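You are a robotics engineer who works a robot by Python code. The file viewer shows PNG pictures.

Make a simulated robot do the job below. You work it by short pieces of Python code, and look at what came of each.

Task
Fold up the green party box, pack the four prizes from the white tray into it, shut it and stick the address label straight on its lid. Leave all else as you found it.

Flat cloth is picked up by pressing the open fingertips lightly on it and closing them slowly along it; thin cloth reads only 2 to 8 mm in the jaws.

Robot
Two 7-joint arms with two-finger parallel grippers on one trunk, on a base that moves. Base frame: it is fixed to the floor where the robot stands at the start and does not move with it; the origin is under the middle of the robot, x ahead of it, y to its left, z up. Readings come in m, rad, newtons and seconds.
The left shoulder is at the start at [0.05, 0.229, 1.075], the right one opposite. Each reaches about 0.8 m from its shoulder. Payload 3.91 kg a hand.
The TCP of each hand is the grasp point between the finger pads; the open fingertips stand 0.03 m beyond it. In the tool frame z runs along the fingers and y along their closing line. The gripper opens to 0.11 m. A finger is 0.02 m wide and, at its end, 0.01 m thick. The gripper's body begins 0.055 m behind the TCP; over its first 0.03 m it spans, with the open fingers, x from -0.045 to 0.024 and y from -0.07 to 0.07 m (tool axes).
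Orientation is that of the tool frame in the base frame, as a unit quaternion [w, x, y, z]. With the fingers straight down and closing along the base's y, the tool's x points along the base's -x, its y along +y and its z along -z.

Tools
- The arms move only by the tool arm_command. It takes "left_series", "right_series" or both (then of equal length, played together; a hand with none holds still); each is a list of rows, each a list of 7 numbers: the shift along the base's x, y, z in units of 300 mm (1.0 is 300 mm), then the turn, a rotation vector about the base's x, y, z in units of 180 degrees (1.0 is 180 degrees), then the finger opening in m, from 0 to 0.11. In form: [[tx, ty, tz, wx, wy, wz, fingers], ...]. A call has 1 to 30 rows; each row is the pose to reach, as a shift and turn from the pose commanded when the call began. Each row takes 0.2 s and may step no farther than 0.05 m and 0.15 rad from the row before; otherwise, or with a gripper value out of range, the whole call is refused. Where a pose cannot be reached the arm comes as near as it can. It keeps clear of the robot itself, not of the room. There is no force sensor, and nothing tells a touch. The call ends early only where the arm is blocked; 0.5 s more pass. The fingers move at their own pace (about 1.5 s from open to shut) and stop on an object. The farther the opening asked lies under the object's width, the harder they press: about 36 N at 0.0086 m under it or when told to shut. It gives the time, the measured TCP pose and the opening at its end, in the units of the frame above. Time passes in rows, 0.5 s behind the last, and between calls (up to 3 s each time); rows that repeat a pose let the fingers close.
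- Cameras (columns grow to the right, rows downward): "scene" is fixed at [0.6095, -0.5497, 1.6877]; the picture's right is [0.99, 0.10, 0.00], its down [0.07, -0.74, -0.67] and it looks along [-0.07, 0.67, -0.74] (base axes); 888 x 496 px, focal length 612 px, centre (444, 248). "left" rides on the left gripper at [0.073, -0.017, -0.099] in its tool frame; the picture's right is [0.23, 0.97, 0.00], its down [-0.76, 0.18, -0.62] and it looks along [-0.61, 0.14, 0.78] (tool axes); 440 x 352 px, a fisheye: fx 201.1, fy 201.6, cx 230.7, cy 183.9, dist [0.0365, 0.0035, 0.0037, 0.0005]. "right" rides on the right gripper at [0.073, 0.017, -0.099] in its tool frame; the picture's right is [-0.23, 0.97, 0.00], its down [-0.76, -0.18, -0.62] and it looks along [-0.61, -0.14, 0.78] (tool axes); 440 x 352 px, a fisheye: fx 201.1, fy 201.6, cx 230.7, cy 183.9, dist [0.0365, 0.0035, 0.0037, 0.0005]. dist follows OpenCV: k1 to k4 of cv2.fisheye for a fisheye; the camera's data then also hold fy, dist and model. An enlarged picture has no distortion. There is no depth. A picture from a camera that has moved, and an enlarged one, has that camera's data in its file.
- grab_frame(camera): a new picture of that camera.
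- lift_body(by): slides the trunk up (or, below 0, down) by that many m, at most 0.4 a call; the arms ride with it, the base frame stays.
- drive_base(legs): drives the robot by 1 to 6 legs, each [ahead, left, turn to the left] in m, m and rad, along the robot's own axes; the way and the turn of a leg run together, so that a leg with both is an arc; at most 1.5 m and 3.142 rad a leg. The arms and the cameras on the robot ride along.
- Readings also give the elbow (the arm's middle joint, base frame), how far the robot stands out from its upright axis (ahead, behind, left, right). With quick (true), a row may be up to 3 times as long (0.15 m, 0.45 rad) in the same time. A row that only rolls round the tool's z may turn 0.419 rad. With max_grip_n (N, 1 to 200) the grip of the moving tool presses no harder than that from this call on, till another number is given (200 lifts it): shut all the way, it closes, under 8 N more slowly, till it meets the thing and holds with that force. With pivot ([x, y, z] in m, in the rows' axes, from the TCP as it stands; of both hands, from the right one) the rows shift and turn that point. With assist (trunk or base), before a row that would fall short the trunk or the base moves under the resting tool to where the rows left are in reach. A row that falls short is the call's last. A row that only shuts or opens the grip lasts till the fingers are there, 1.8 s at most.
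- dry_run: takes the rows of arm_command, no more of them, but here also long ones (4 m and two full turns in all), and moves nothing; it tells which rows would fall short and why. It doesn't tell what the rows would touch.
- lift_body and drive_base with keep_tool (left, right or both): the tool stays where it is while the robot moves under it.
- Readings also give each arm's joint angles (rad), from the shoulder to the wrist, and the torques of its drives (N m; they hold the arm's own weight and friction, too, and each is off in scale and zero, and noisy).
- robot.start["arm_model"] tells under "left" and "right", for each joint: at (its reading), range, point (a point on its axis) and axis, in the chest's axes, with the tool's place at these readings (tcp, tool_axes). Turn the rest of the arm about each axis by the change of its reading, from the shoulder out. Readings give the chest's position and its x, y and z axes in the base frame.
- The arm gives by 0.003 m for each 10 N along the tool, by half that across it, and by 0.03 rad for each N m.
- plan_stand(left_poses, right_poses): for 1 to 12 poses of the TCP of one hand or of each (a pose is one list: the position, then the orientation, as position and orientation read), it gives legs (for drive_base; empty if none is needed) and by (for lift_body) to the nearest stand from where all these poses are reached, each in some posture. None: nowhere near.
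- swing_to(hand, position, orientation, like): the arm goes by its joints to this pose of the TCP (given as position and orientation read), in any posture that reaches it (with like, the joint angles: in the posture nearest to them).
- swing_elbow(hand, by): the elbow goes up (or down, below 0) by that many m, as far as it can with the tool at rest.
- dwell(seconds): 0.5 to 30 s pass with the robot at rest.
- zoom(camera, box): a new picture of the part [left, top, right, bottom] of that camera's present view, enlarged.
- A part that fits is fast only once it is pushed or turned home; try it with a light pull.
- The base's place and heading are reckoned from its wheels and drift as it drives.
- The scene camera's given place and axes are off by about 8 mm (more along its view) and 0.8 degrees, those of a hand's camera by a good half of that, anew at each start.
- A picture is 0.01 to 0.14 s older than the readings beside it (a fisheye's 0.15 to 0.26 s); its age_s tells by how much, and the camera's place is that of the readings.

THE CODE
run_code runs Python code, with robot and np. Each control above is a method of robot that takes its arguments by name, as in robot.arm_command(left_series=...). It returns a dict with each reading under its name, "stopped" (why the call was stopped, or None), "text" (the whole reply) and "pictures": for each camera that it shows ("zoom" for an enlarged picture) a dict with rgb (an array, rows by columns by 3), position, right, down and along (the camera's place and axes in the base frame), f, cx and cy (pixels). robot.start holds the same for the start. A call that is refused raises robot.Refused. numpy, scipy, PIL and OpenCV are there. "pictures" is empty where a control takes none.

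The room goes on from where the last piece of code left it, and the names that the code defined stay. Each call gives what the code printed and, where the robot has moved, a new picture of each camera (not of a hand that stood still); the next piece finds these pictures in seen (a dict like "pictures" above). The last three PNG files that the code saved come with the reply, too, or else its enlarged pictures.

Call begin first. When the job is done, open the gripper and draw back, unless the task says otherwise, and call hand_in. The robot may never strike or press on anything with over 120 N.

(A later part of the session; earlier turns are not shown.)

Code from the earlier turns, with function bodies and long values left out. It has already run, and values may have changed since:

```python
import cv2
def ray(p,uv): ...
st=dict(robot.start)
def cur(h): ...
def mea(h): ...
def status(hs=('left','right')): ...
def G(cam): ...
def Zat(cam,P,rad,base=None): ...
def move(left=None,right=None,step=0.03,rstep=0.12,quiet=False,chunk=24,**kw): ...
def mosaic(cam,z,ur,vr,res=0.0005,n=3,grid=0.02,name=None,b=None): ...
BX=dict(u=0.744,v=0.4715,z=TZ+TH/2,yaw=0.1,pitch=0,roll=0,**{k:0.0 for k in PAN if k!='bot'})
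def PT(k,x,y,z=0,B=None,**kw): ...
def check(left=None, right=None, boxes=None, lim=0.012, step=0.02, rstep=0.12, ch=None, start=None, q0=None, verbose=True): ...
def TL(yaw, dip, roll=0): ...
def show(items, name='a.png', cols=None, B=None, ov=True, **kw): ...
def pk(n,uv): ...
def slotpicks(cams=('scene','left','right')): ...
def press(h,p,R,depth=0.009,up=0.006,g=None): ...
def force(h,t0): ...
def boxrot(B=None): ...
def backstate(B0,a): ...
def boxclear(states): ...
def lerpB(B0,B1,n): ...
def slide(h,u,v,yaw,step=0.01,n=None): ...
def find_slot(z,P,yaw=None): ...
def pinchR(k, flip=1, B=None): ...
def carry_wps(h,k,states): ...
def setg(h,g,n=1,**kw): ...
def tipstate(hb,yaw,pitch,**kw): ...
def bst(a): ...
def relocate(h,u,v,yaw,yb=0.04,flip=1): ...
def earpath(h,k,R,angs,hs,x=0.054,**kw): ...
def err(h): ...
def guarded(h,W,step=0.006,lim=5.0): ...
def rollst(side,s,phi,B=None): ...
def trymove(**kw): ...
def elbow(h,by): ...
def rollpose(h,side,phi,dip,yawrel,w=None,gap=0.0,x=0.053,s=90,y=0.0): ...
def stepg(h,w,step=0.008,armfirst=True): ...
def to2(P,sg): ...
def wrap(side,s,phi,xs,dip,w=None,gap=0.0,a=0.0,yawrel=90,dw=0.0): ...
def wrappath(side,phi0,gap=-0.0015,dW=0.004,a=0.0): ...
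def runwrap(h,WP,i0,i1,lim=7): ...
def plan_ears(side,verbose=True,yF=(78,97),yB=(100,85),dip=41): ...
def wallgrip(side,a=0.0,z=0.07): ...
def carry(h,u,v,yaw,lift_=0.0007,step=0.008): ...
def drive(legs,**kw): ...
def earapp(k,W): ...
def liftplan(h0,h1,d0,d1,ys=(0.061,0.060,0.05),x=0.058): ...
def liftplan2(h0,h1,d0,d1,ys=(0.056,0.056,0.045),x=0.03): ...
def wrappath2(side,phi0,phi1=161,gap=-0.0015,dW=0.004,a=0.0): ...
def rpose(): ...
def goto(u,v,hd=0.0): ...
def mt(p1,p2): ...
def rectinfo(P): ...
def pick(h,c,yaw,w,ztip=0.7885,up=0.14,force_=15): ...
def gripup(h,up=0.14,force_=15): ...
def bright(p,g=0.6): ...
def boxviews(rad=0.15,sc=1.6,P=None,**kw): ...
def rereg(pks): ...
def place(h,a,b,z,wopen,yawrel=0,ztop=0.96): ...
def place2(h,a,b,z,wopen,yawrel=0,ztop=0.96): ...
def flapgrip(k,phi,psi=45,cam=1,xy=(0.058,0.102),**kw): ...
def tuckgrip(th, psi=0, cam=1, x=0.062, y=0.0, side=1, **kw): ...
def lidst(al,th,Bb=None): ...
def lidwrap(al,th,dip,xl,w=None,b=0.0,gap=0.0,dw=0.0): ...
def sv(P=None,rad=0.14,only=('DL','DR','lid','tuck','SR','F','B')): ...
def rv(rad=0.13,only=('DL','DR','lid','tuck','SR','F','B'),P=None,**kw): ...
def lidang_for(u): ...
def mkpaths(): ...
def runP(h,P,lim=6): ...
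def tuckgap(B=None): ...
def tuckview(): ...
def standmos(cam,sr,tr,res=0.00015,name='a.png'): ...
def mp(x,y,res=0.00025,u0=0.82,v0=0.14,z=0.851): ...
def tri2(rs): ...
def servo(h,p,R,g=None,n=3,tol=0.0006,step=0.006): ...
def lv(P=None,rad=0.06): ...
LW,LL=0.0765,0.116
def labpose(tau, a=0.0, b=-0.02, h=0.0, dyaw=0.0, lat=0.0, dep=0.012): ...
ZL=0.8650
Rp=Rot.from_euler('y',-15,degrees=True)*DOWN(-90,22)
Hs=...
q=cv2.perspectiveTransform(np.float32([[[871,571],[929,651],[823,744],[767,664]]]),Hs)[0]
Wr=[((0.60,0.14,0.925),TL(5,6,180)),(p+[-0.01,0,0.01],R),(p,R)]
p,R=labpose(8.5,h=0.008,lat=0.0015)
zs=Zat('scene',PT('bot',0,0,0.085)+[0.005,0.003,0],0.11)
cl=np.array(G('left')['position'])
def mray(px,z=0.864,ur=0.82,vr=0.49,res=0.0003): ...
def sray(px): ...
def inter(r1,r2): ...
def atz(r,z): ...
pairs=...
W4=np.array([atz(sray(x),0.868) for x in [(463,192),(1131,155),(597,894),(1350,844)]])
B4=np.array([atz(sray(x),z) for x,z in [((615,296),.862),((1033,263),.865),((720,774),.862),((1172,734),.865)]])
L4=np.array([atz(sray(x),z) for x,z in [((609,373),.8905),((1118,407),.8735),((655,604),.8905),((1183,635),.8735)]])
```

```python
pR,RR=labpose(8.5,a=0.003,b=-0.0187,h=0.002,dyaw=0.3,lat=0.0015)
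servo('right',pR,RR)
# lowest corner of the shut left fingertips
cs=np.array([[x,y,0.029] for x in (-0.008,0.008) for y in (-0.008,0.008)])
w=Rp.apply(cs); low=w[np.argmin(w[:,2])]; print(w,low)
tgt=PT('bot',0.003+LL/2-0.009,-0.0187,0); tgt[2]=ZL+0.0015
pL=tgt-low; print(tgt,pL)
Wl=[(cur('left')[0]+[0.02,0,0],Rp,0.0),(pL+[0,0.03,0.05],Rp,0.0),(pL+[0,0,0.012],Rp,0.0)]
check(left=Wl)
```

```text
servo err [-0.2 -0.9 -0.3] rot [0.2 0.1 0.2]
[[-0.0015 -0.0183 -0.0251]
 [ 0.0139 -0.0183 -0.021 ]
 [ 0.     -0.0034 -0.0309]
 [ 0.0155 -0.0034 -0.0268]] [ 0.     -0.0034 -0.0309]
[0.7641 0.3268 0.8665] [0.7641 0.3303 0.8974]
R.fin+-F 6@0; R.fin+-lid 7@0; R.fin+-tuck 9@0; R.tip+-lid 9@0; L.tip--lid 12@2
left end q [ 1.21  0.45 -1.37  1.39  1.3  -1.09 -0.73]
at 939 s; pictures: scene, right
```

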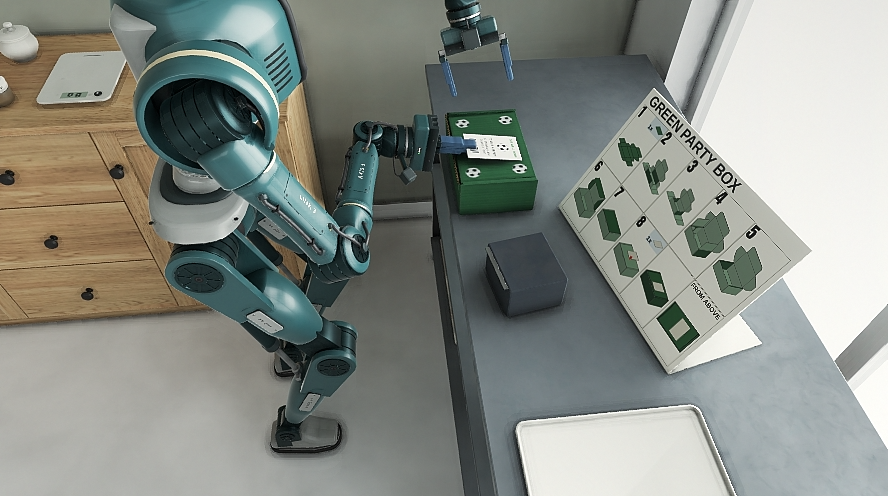

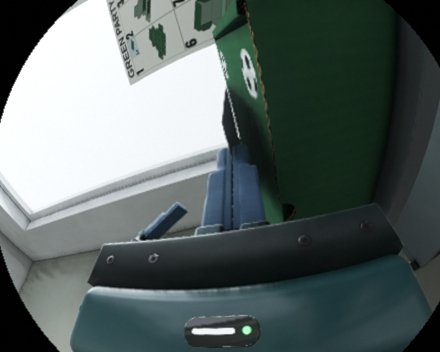

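```python
zs=Zat('scene',PT('bot',0,0,0.085)+[0.005,0.003,0],0.11)
show([(bright(zs,0.9),2.0)],'a.png',ov=False)
mosaic('left',0.866,(0.60,0.82),(0.20,0.49),res=0.0003,name='b.png')
show([(bright(Zat('right',mea('right')[0]+mea('right')[1].apply([0,0,0.06]),0.07),0.6),2.2)],'c.png',ov=False)
status()
```

```text
left pos [0.6978 0.4399 0.9796] err mm [-2.2 -0.1 -0.4] rot err [-0.1  0.2  0. ] w 0.1099 q [ 1.59  0.88 -1.72  1.82  1.6  -0.98 -0.72] elb [0.46 0.74 1.19]
right pos [0.6463 0.326  0.8856] err mm [-0.5 -2.5 -0.7] rot err [0.2 0.1 0.2] w 0.0 q [ 0.46  0.11 -1.37  1.65 -0.94 -1.41 -0.09] elb [0.4  0.03 0.91]
at 939 s; pictures: a.png, b.png, c.png
```

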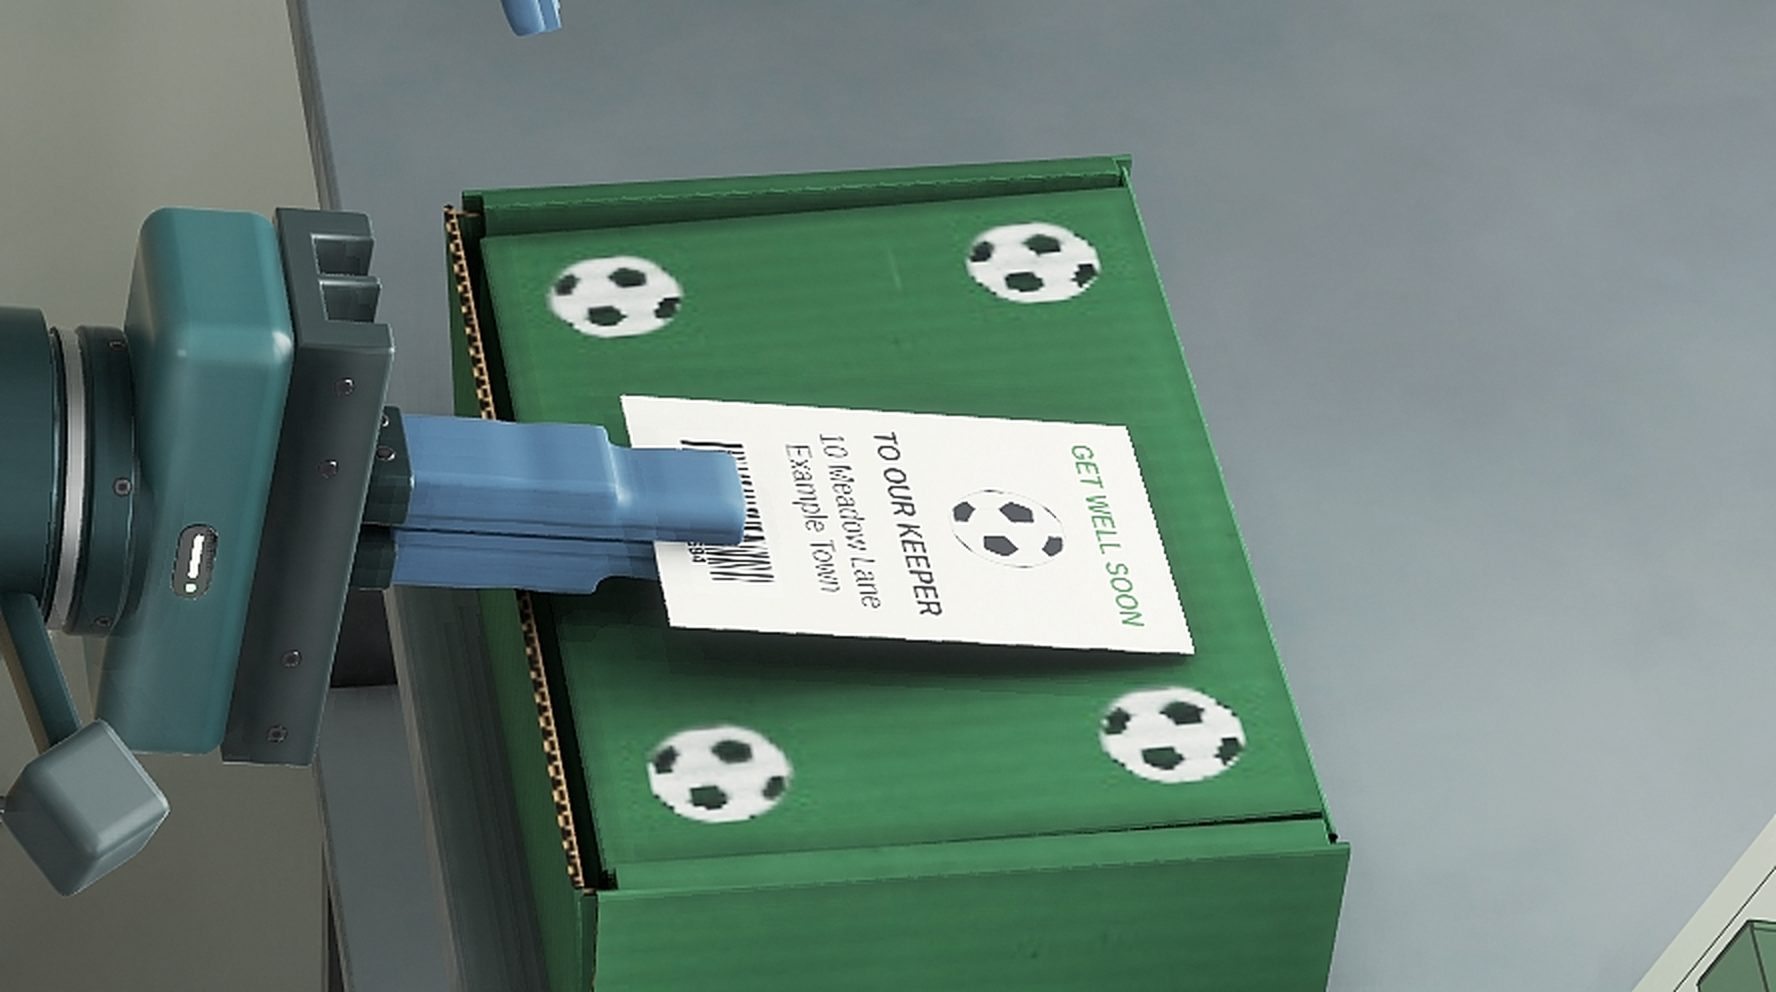

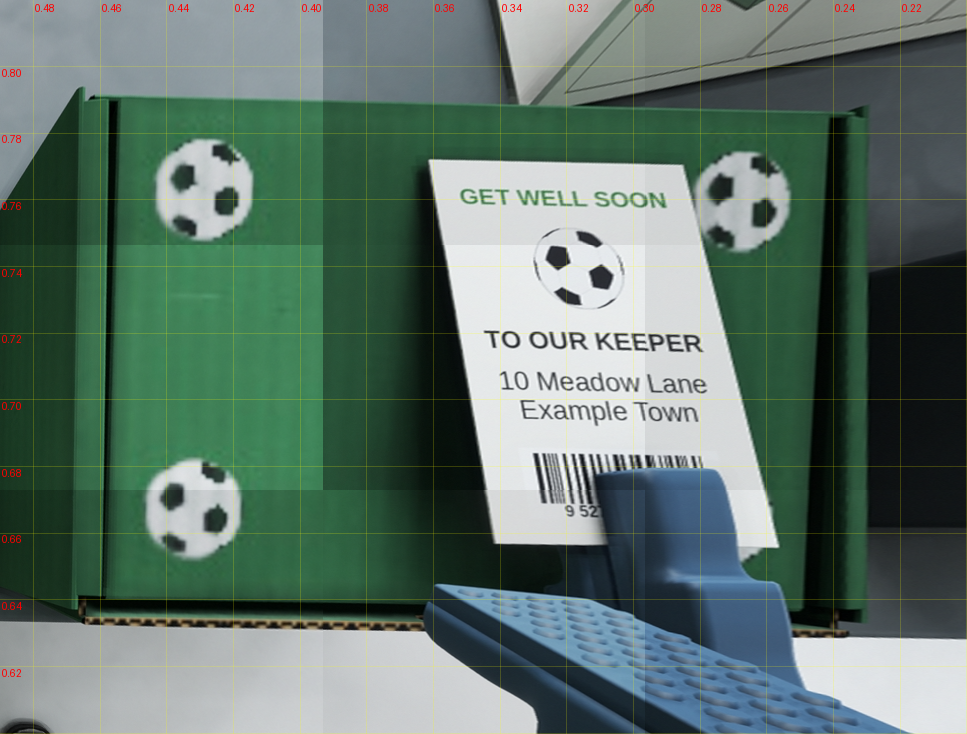

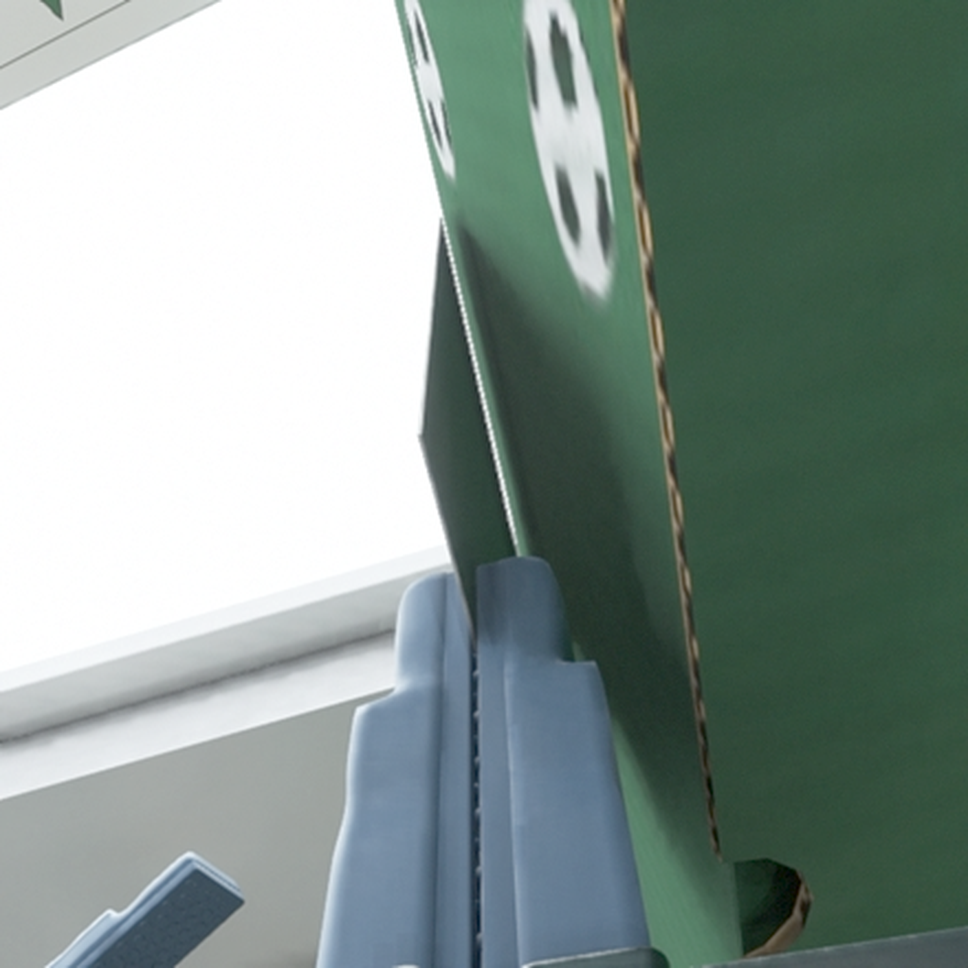

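```python
pc,Rc=cur('right')
move(right=[(pc+[0,0.0005,-0.003],Rc),(None,None)],step=0.002)
move(left=Wl+[(None,None,None)],step=0.02)
servo('left',pL+[0,0,0.008],Rp)
zs=Zat('scene',PT('bot',0,0,0.085)+[0.005,0.003,0],0.11)
show([(bright(zs,0.9),1.5)],'a.png',ov=False)
show([(bright(Zat('right',mea('right')[0]+mea('right')[1].apply([0,0,0.1]),0.05),0.6),2.0),(bright(Zat('left',tgt,0.06),0.8),2.0)],'c.png',ov=False)
```

```text
right pos [0.6465 0.3279 0.8849] err mm [-0.4 -1.1  1.6] rot err [0.2 0.1 0.2] w 0.0 q [ 0.46  0.1  -1.37  1.64 -0.94 -1.41 -0.08] elb [0.39 0.04 0.91]
left pos [0.7645 0.3294 0.9093] err mm [ 0.4 -0.8 -0.1] rot err [-0.1  0.2 -0. ] w 0.0 q [ 1.45  0.45 -1.74  1.39  1.54 -0.87 -0.7 ] elb [0.53 0.63 1.15]
servo err [-1.5 -0.1 -0.4] rot [-0.1  0.2 -0. ]
at 944 s; pictures: scene, left, a.png, c.png
```

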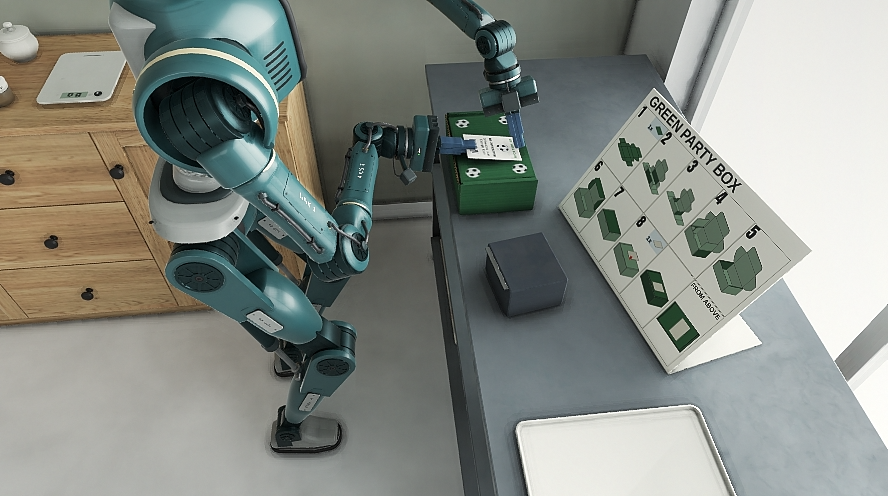

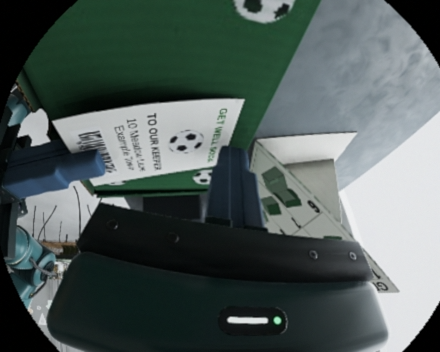

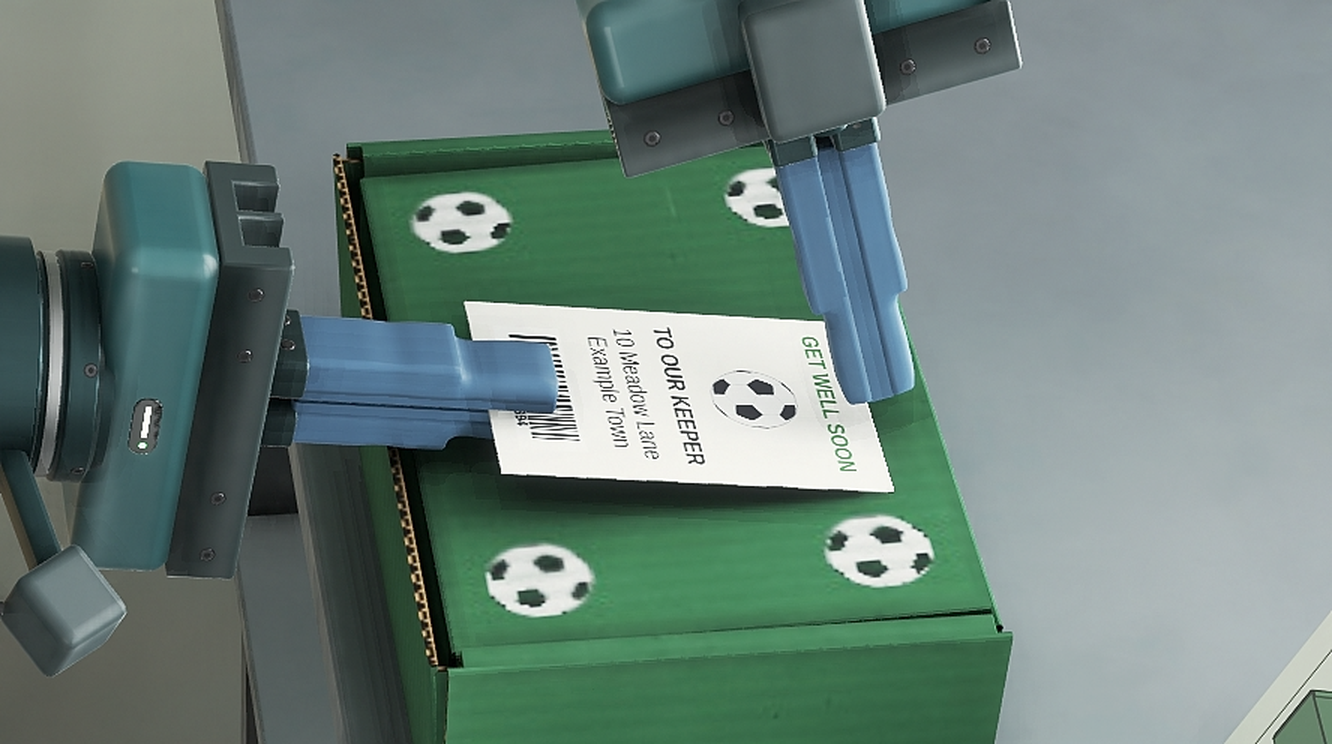

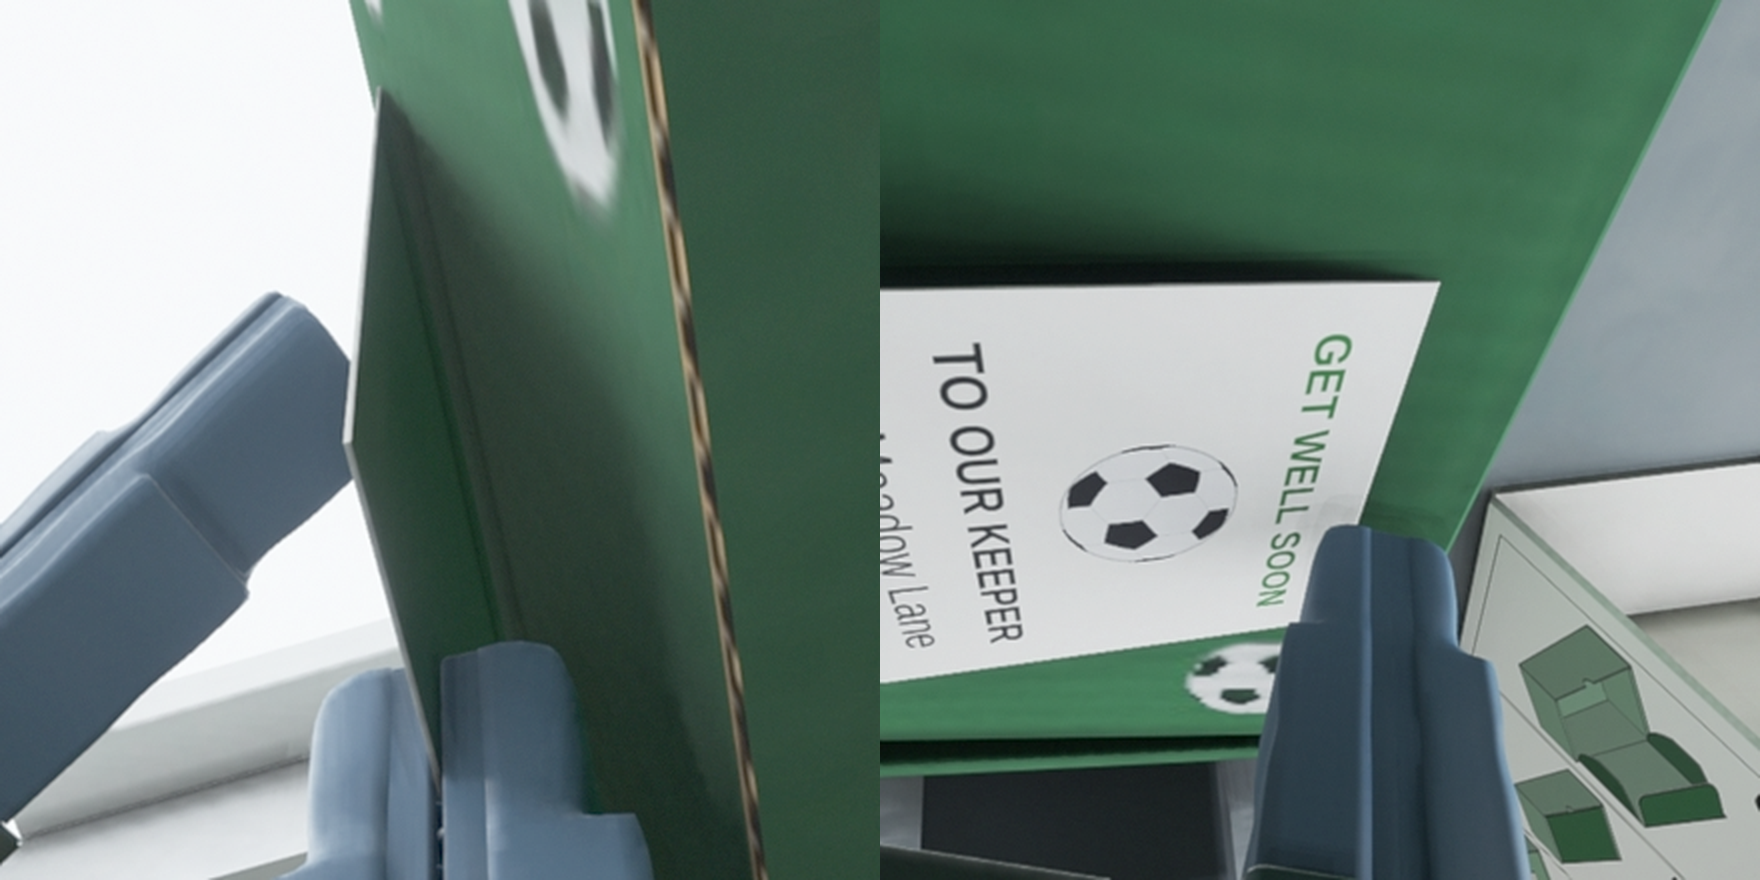

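```python
pl,_=cur('left'); print(pl-pL)
move(left=[(pl+[-0.003,0,-0.002],Rp),(None,None)],step=0.003); t0=np.array(st['left_joint torques'])
move(left=[(pl+[-0.003,0,-0.009],Rp),(None,None)],step=0.002); print('force',force('left',t0))
show([(bright(Zat('right',mea('right')[0]+mea('right')[1].apply([0,0,0.1]),0.05),0.6),2.0),(bright(Zat('left',tgt,0.06),0.8),2.0)],'c.png',ov=False)
status()
```

```text
[-0.0004  0.0005  0.0085]
left pos [0.7596 0.33   0.9032] err mm [-1.1 -0.8 -0.8] rot err [-0.1  0.2 -0. ] w 0.0 q [ 1.44  0.46 -1.74  1.4   1.52 -0.86 -0.69] elb [0.53 0.63 1.15]
left pos [0.7603 0.3303 0.8984] err mm [-0.4 -0.4  1.4] rot err [-0.1  0.2 -0.1] w 0.0 q [ 1.43  0.45 -1.74  1.39  1.52 -0.86 -0.69] elb [0.53 0.63 1.15]
force [-0.7  0.7  4.5]
left pos [0.7603 0.3303 0.8984] err mm [-0.4 -0.4  1.4] rot err [-0.1  0.2 -0.1] w 0.0 q [ 1.43  0.45 -1.74  1.39  1.52 -0.86 -0.69] elb [0.53 0.63 1.15]
right pos [0.646  0.3282 0.8845] err mm [-0.8 -0.9  1.2] rot err [0.2 0.  0.1] w 0.0 q [ 0.46  0.1  -1.37  1.63 -0.95 -1.4  -0.07] elb [0.39 0.04 0.91]
at 946 s; pictures: scene, left, c.png
```

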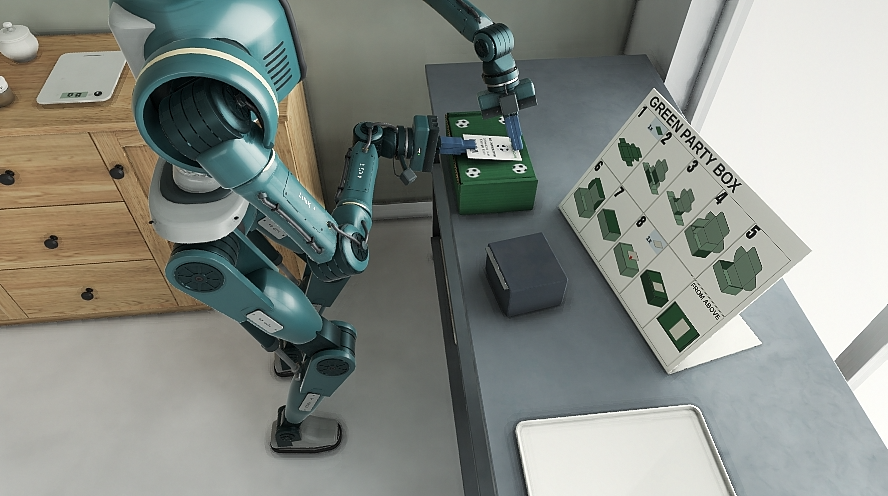

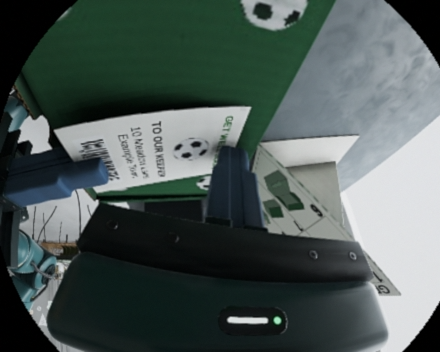

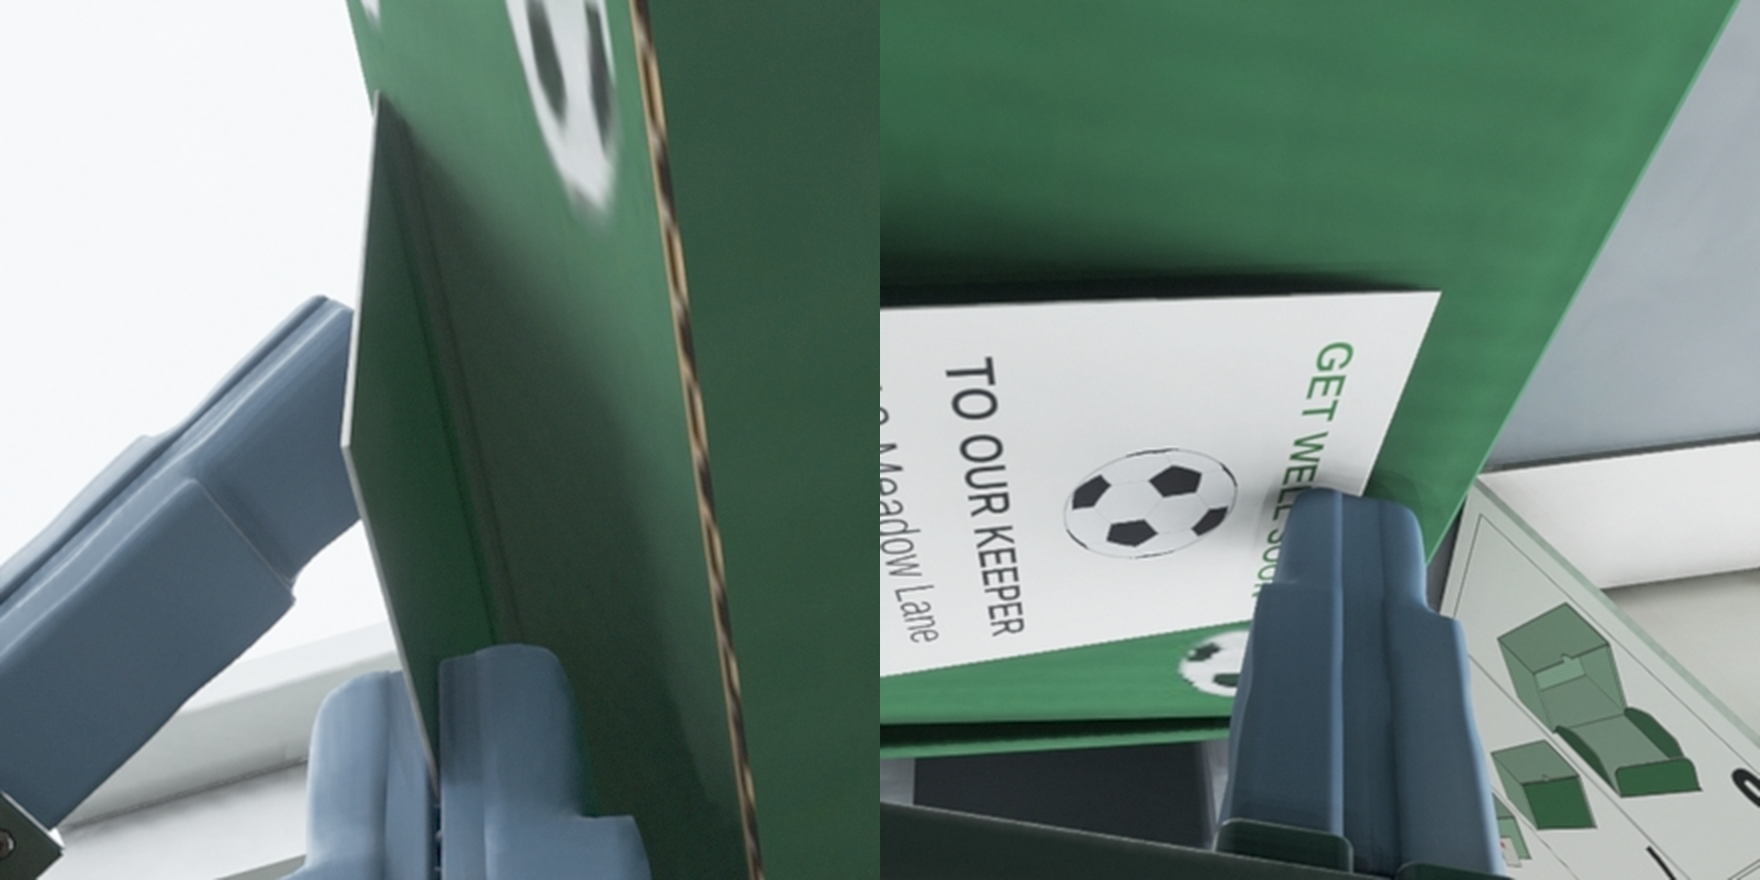

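```python
pc,Rc=cur('right'); pm=mea('right')[0]
p1=np.array([pc[0],pc[1],pm[2]+0.0025])
move(right=[(p1,Rc,0.005),(None,None,0.005),(None,None,0.005)],step=0.003)
pl2,_=cur('left'); move(left=[(pl2+[0,0,-0.001],Rp),(None,None)],step=0.002)
f=Rc.apply([0,0,1]); fh=np.array([f[0],f[1],0]); fh/=np.linalg.norm(fh)
move(right=[(p1-fh*0.011,Rc,0.005),(None,None)],step=0.003)
zs=Zat('scene',PT('bot',0,0,0.085)+[0.005,0.003,0],0.11)
show([(bright(zs,0.9),1.5)],'a.png',ov=False)
show([(bright(Zat('right',mea('right')[0]+mea('right')[1].apply([0,0,0.1]),0.05),0.6),2.0),(bright(Zat('left',tgt,0.06),0.8),2.0)],'c.png',ov=False)
```

```text
right pos [0.6469 0.3288 0.8872] err mm [ 0.  -0.2  0.2] rot err [0.2 0.  0.1] w 0.004 q [ 0.46  0.1  -1.37  1.64 -0.94 -1.41 -0.08] elb [0.39 0.04 0.91]
left pos [0.7604 0.3302 0.8982] err mm [-0.3 -0.5  2.2] rot err [-0.2  0.1 -0.1] w 0.0 q [ 1.42  0.45 -1.74  1.39  1.52 -0.85 -0.7 ] elb [0.53 0.63 1.15]
right pos [0.6361 0.3295 0.8881] err mm [0.3 0.3 1.1] rot err [0.2 0.  0.1] w 0.004 q [ 0.44  0.1  -1.38  1.66 -0.96 -1.43 -0.09] elb [0.39 0.04 0.91]
at 948 s; pictures: scene, right, a.png, c.png
```

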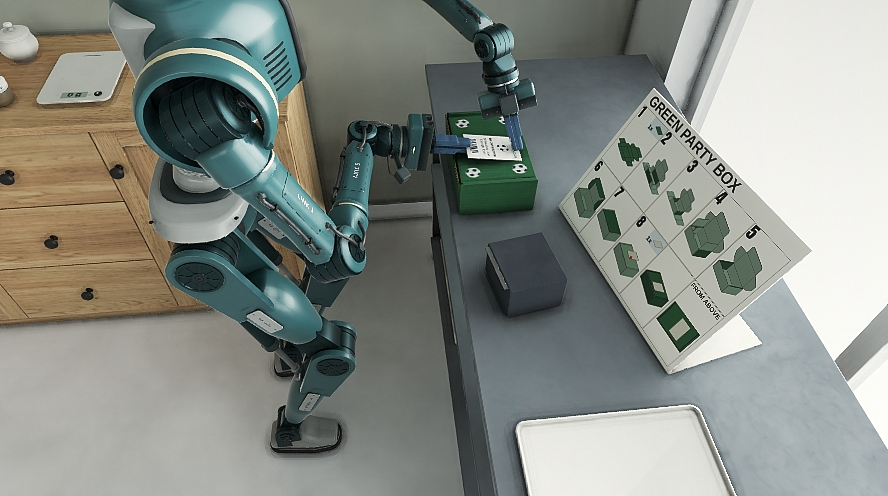

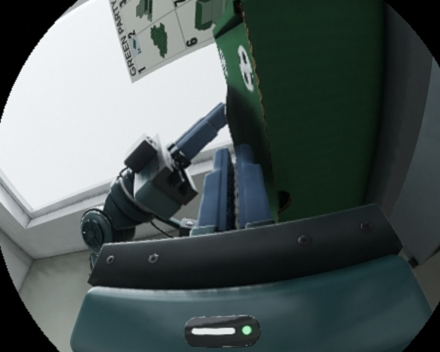

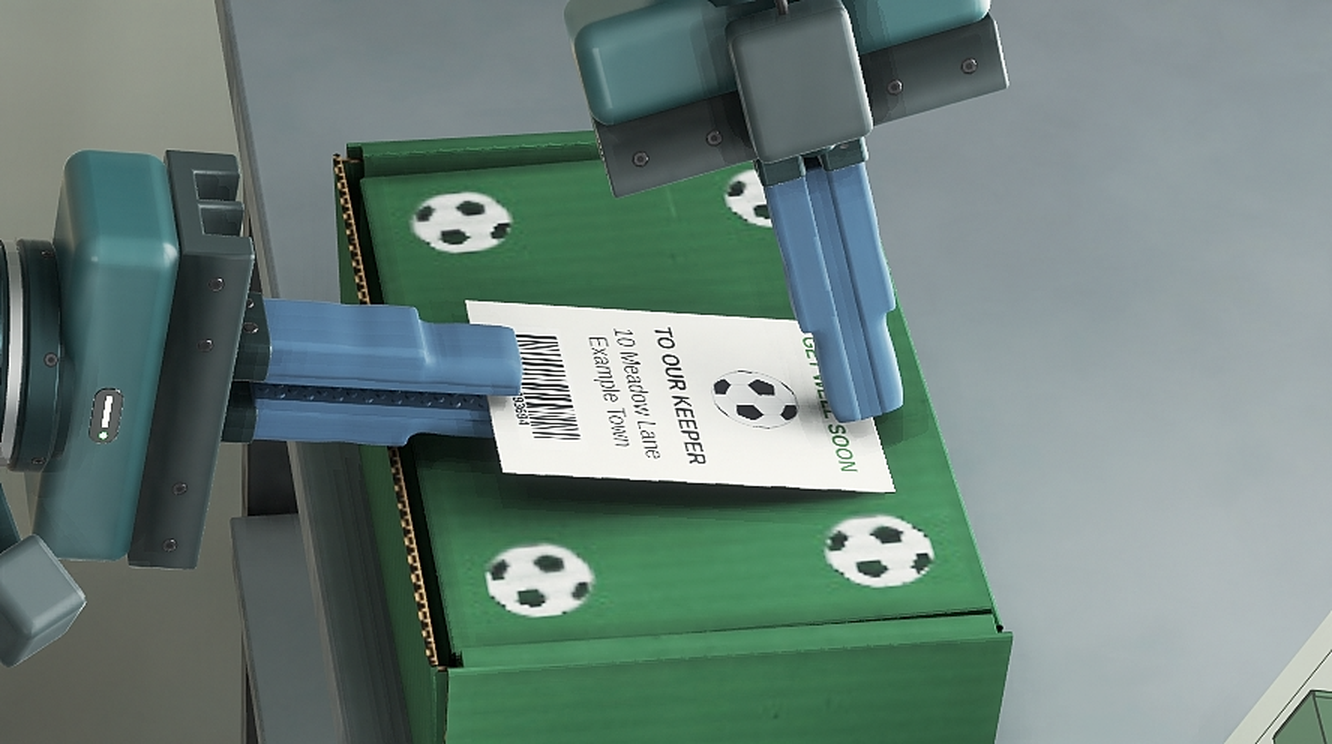

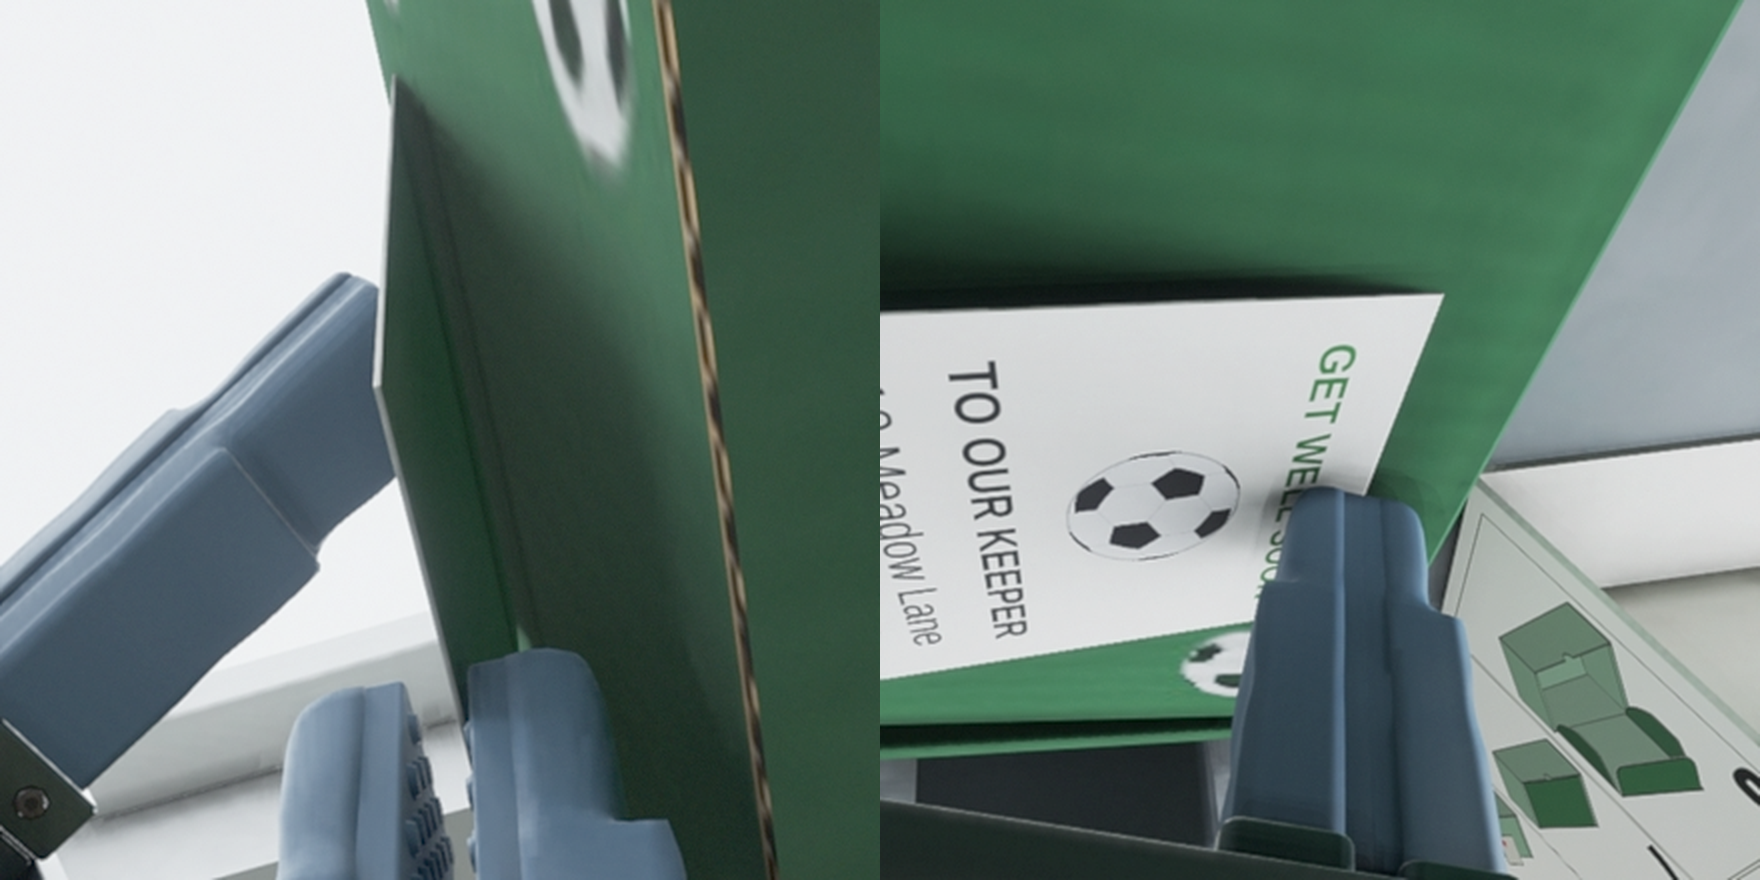

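```python
move(right=[(p1-fh*0.022+[0,0,0.0005],Rc,0.005),(p1-fh*0.045+[0,0,0.004],Rc,0.005),(None,None)],step=0.003)
zs=Zat('scene',PT('bot',0,0,0.085)+[0.005,0.003,0],0.11)
show([(bright(zs,0.9),2.0)],'a.png',ov=False)
show([(bright(Zat('right',PT('bot',0,-0.02,0.085),0.06),0.6),2.0),(bright(Zat('left',PT('bot',0,-0.02,0.085),0.12),0.8),2.0)],'c.png',ov=False)
status()
```

```text
right pos [0.6013 0.3289 0.8924] err mm [-0.5 -0.8  1.4] rot err [0.2 0.  0.1] w 0.0039 q [ 0.4   0.11 -1.43  1.74 -1.   -1.51 -0.12] elb [0.38 0.03 0.9 ]
left pos [0.7596 0.331  0.8974] err mm [-1.1  0.3  1.4] rot err [-0.1  0.2 -0.1] w 0.0 q [ 1.43  0.45 -1.74  1.39  1.52 -0.86 -0.69] elb [0.53 0.63 1.14]
right pos [0.6013 0.3289 0.8924] err mm [-0.5 -0.8  1.4] rot err [0.2 0.  0.1] w 0.0039 q [ 0.4   0.11 -1.43  1.74 -1.   -1.51 -0.12] elb [0.38 0.03 0.9 ]
at 951 s; pictures: scene, right, a.png, c.png
```

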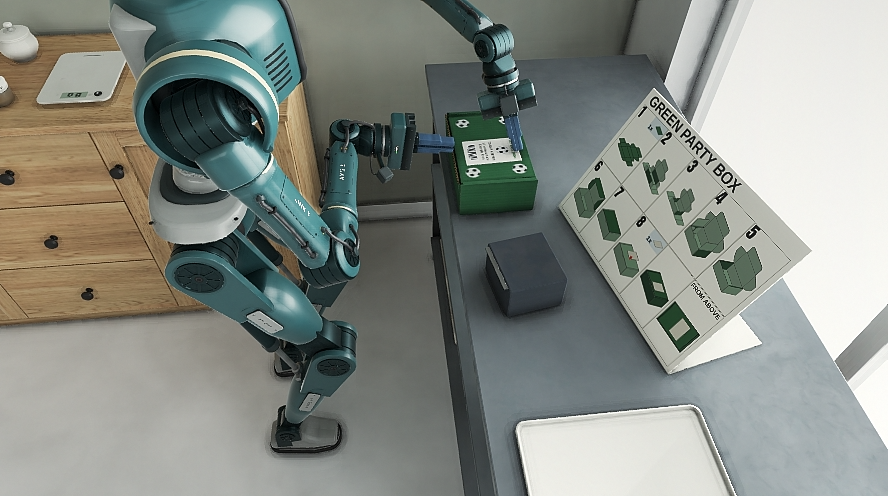

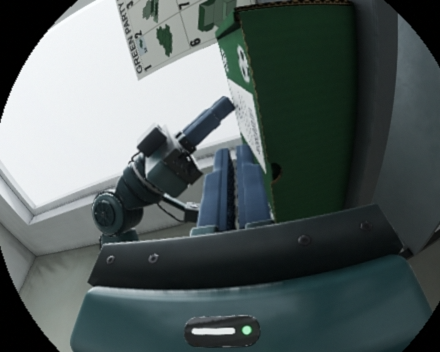

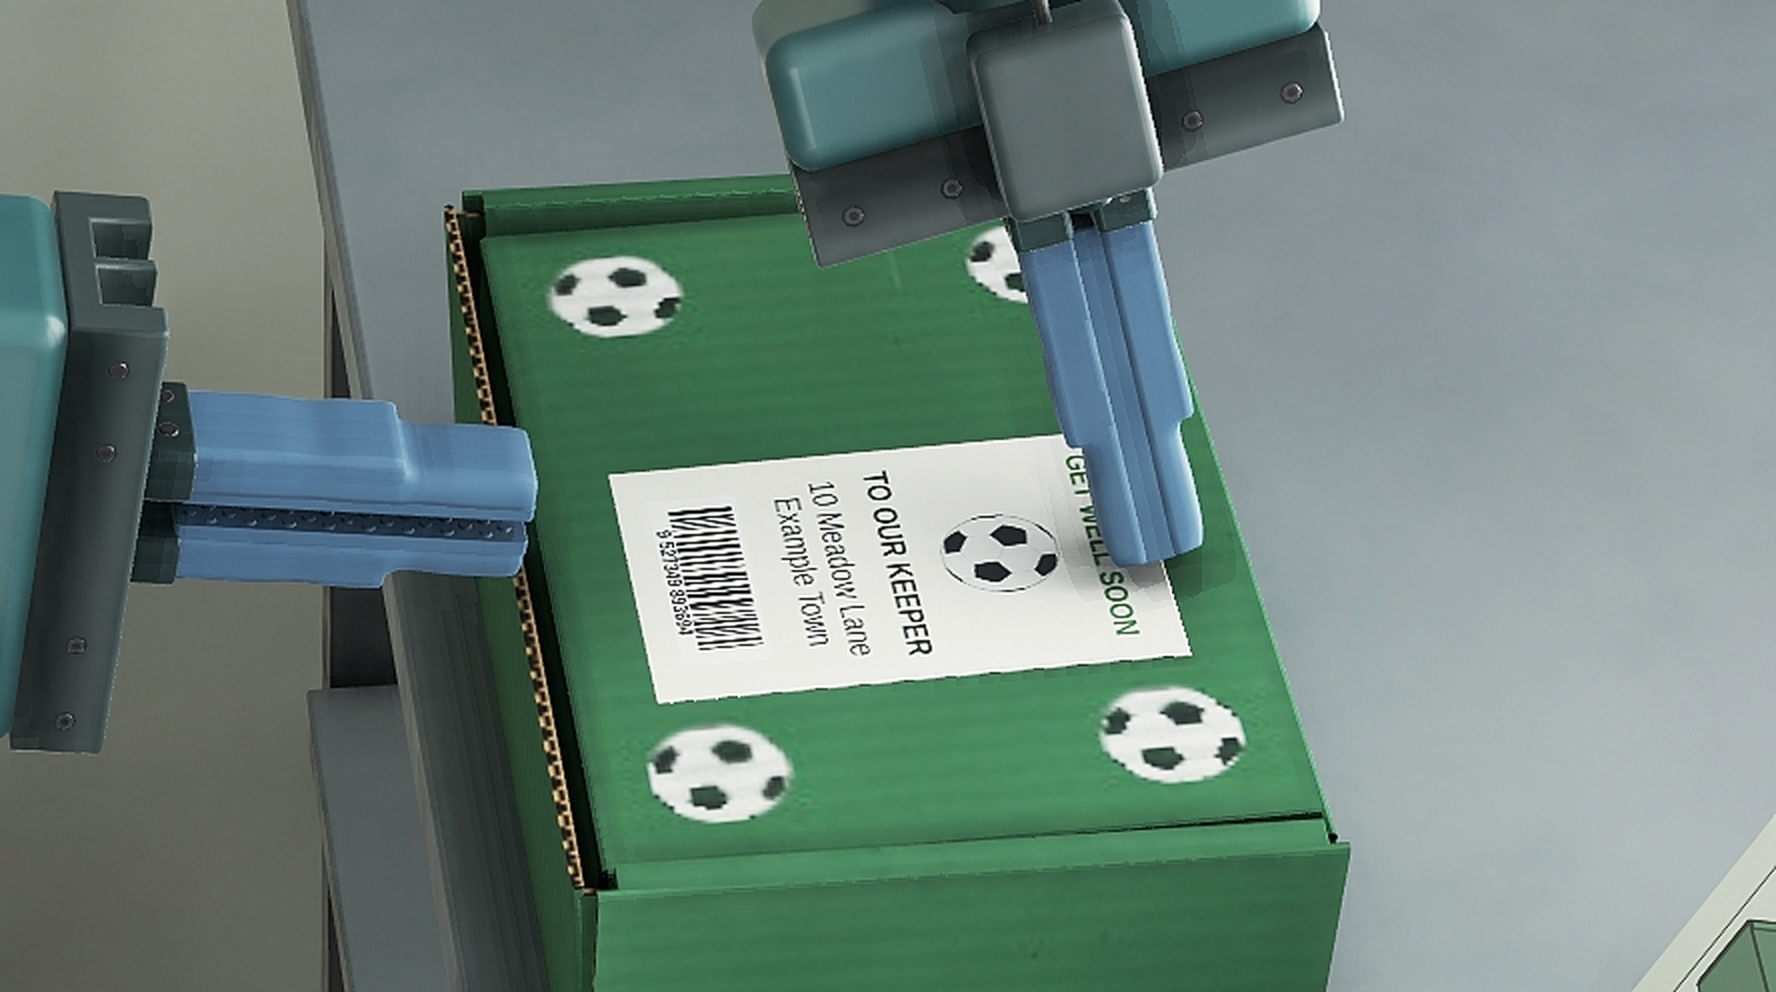

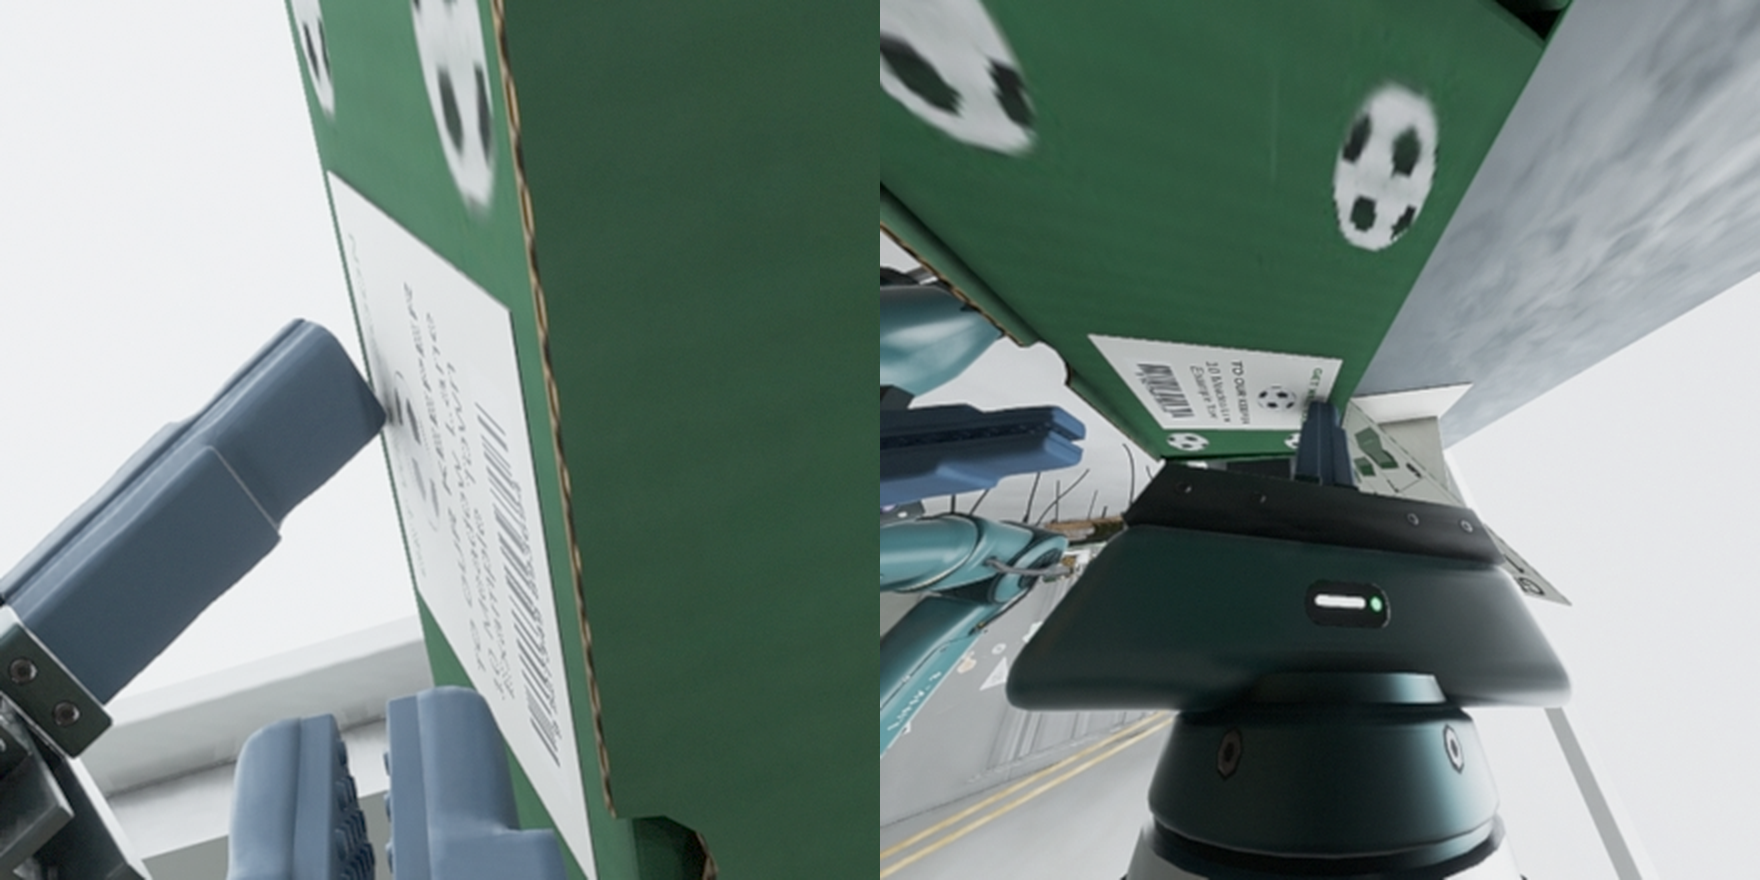

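```python
pl3,_=cur('left')
move(left=[(pl3+[0,0,-0.003],Rp),(None,None),(None,None),(None,None)],step=0.002); print('force',force('left',t0))
pcr,_=cur('right')
Wr2=[(pcr+[-0.03,-0.02,0.02],Rc,0.005),((0.565,0.20,0.93),TL(5,10,180),0.005)]
check(right=Wr2); move(right=Wr2,step=0.02)
def lidz(a): return 0.8658+(a-0.05)*0.033
def presslab(a,b,depth=0.005,R=Rp):
    w=R.apply(cs); low=w[np.argmin(w[:,2])]
    t=PT('bot',a,b,0); t[2]=lidz(a); p=t-low
    c=cur('left')[0]
    move(left=[([c[0],c[1],max(c[2],p[2])+0.012],None),(p+[0,0,0.012],R),(p+[0,0,0.004],R),(None,None)],step=0.012,quiet=True); t0=np.array(st['left_joint torques'])
    move(left=[(p-[0,0,depth],R),(None,None),(None,None),(None,None),(None,None)],step=0.003,quiet=True)
    print('press',a,b,'force',force('left',t0),'z of tip',round(mea('left')[0][2]+low[2],4))
presslab(0.002,-0.019)
zs=Zat('scene',PT('bot',0,0,0.085)+[0.005,0.003,0],0.11)
show([(bright(zs,0.9),1.5)],'a.png',ov=False)
```

```text
left pos [0.7596 0.3311 0.8971] err mm [-1.1  0.4  4.1] rot err [-0.2  0.  -0.1] w 0.0 q [ 1.42  0.45 -1.74  1.39  1.52 -0.86 -0.7 ] elb [0.53 0.62 1.14]
force [-0.4  0.8  7.4]
L.tip--lid -1@0; L.tip+-lid -1@0; L.tip+-B 10@0
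right end q [-0.07  0.47 -0.99  2.28 -1.04 -1.11 -0.39]
right pos [0.5657 0.1987 0.9282] err mm [ 0.7 -1.3 -1.8] rot err [ 0.2 -0.4 -0.2] w 0.0039 q [ 0.37  0.62 -1.43  2.27 -0.93 -1.45 -0.13] elb [ 0.36 -0.11  0.95]
press 0.002 -0.019 force [ 1.8 -0.   7.7] z of tip 0.865
at 958 s; pictures: scene, right, left, a.png
```

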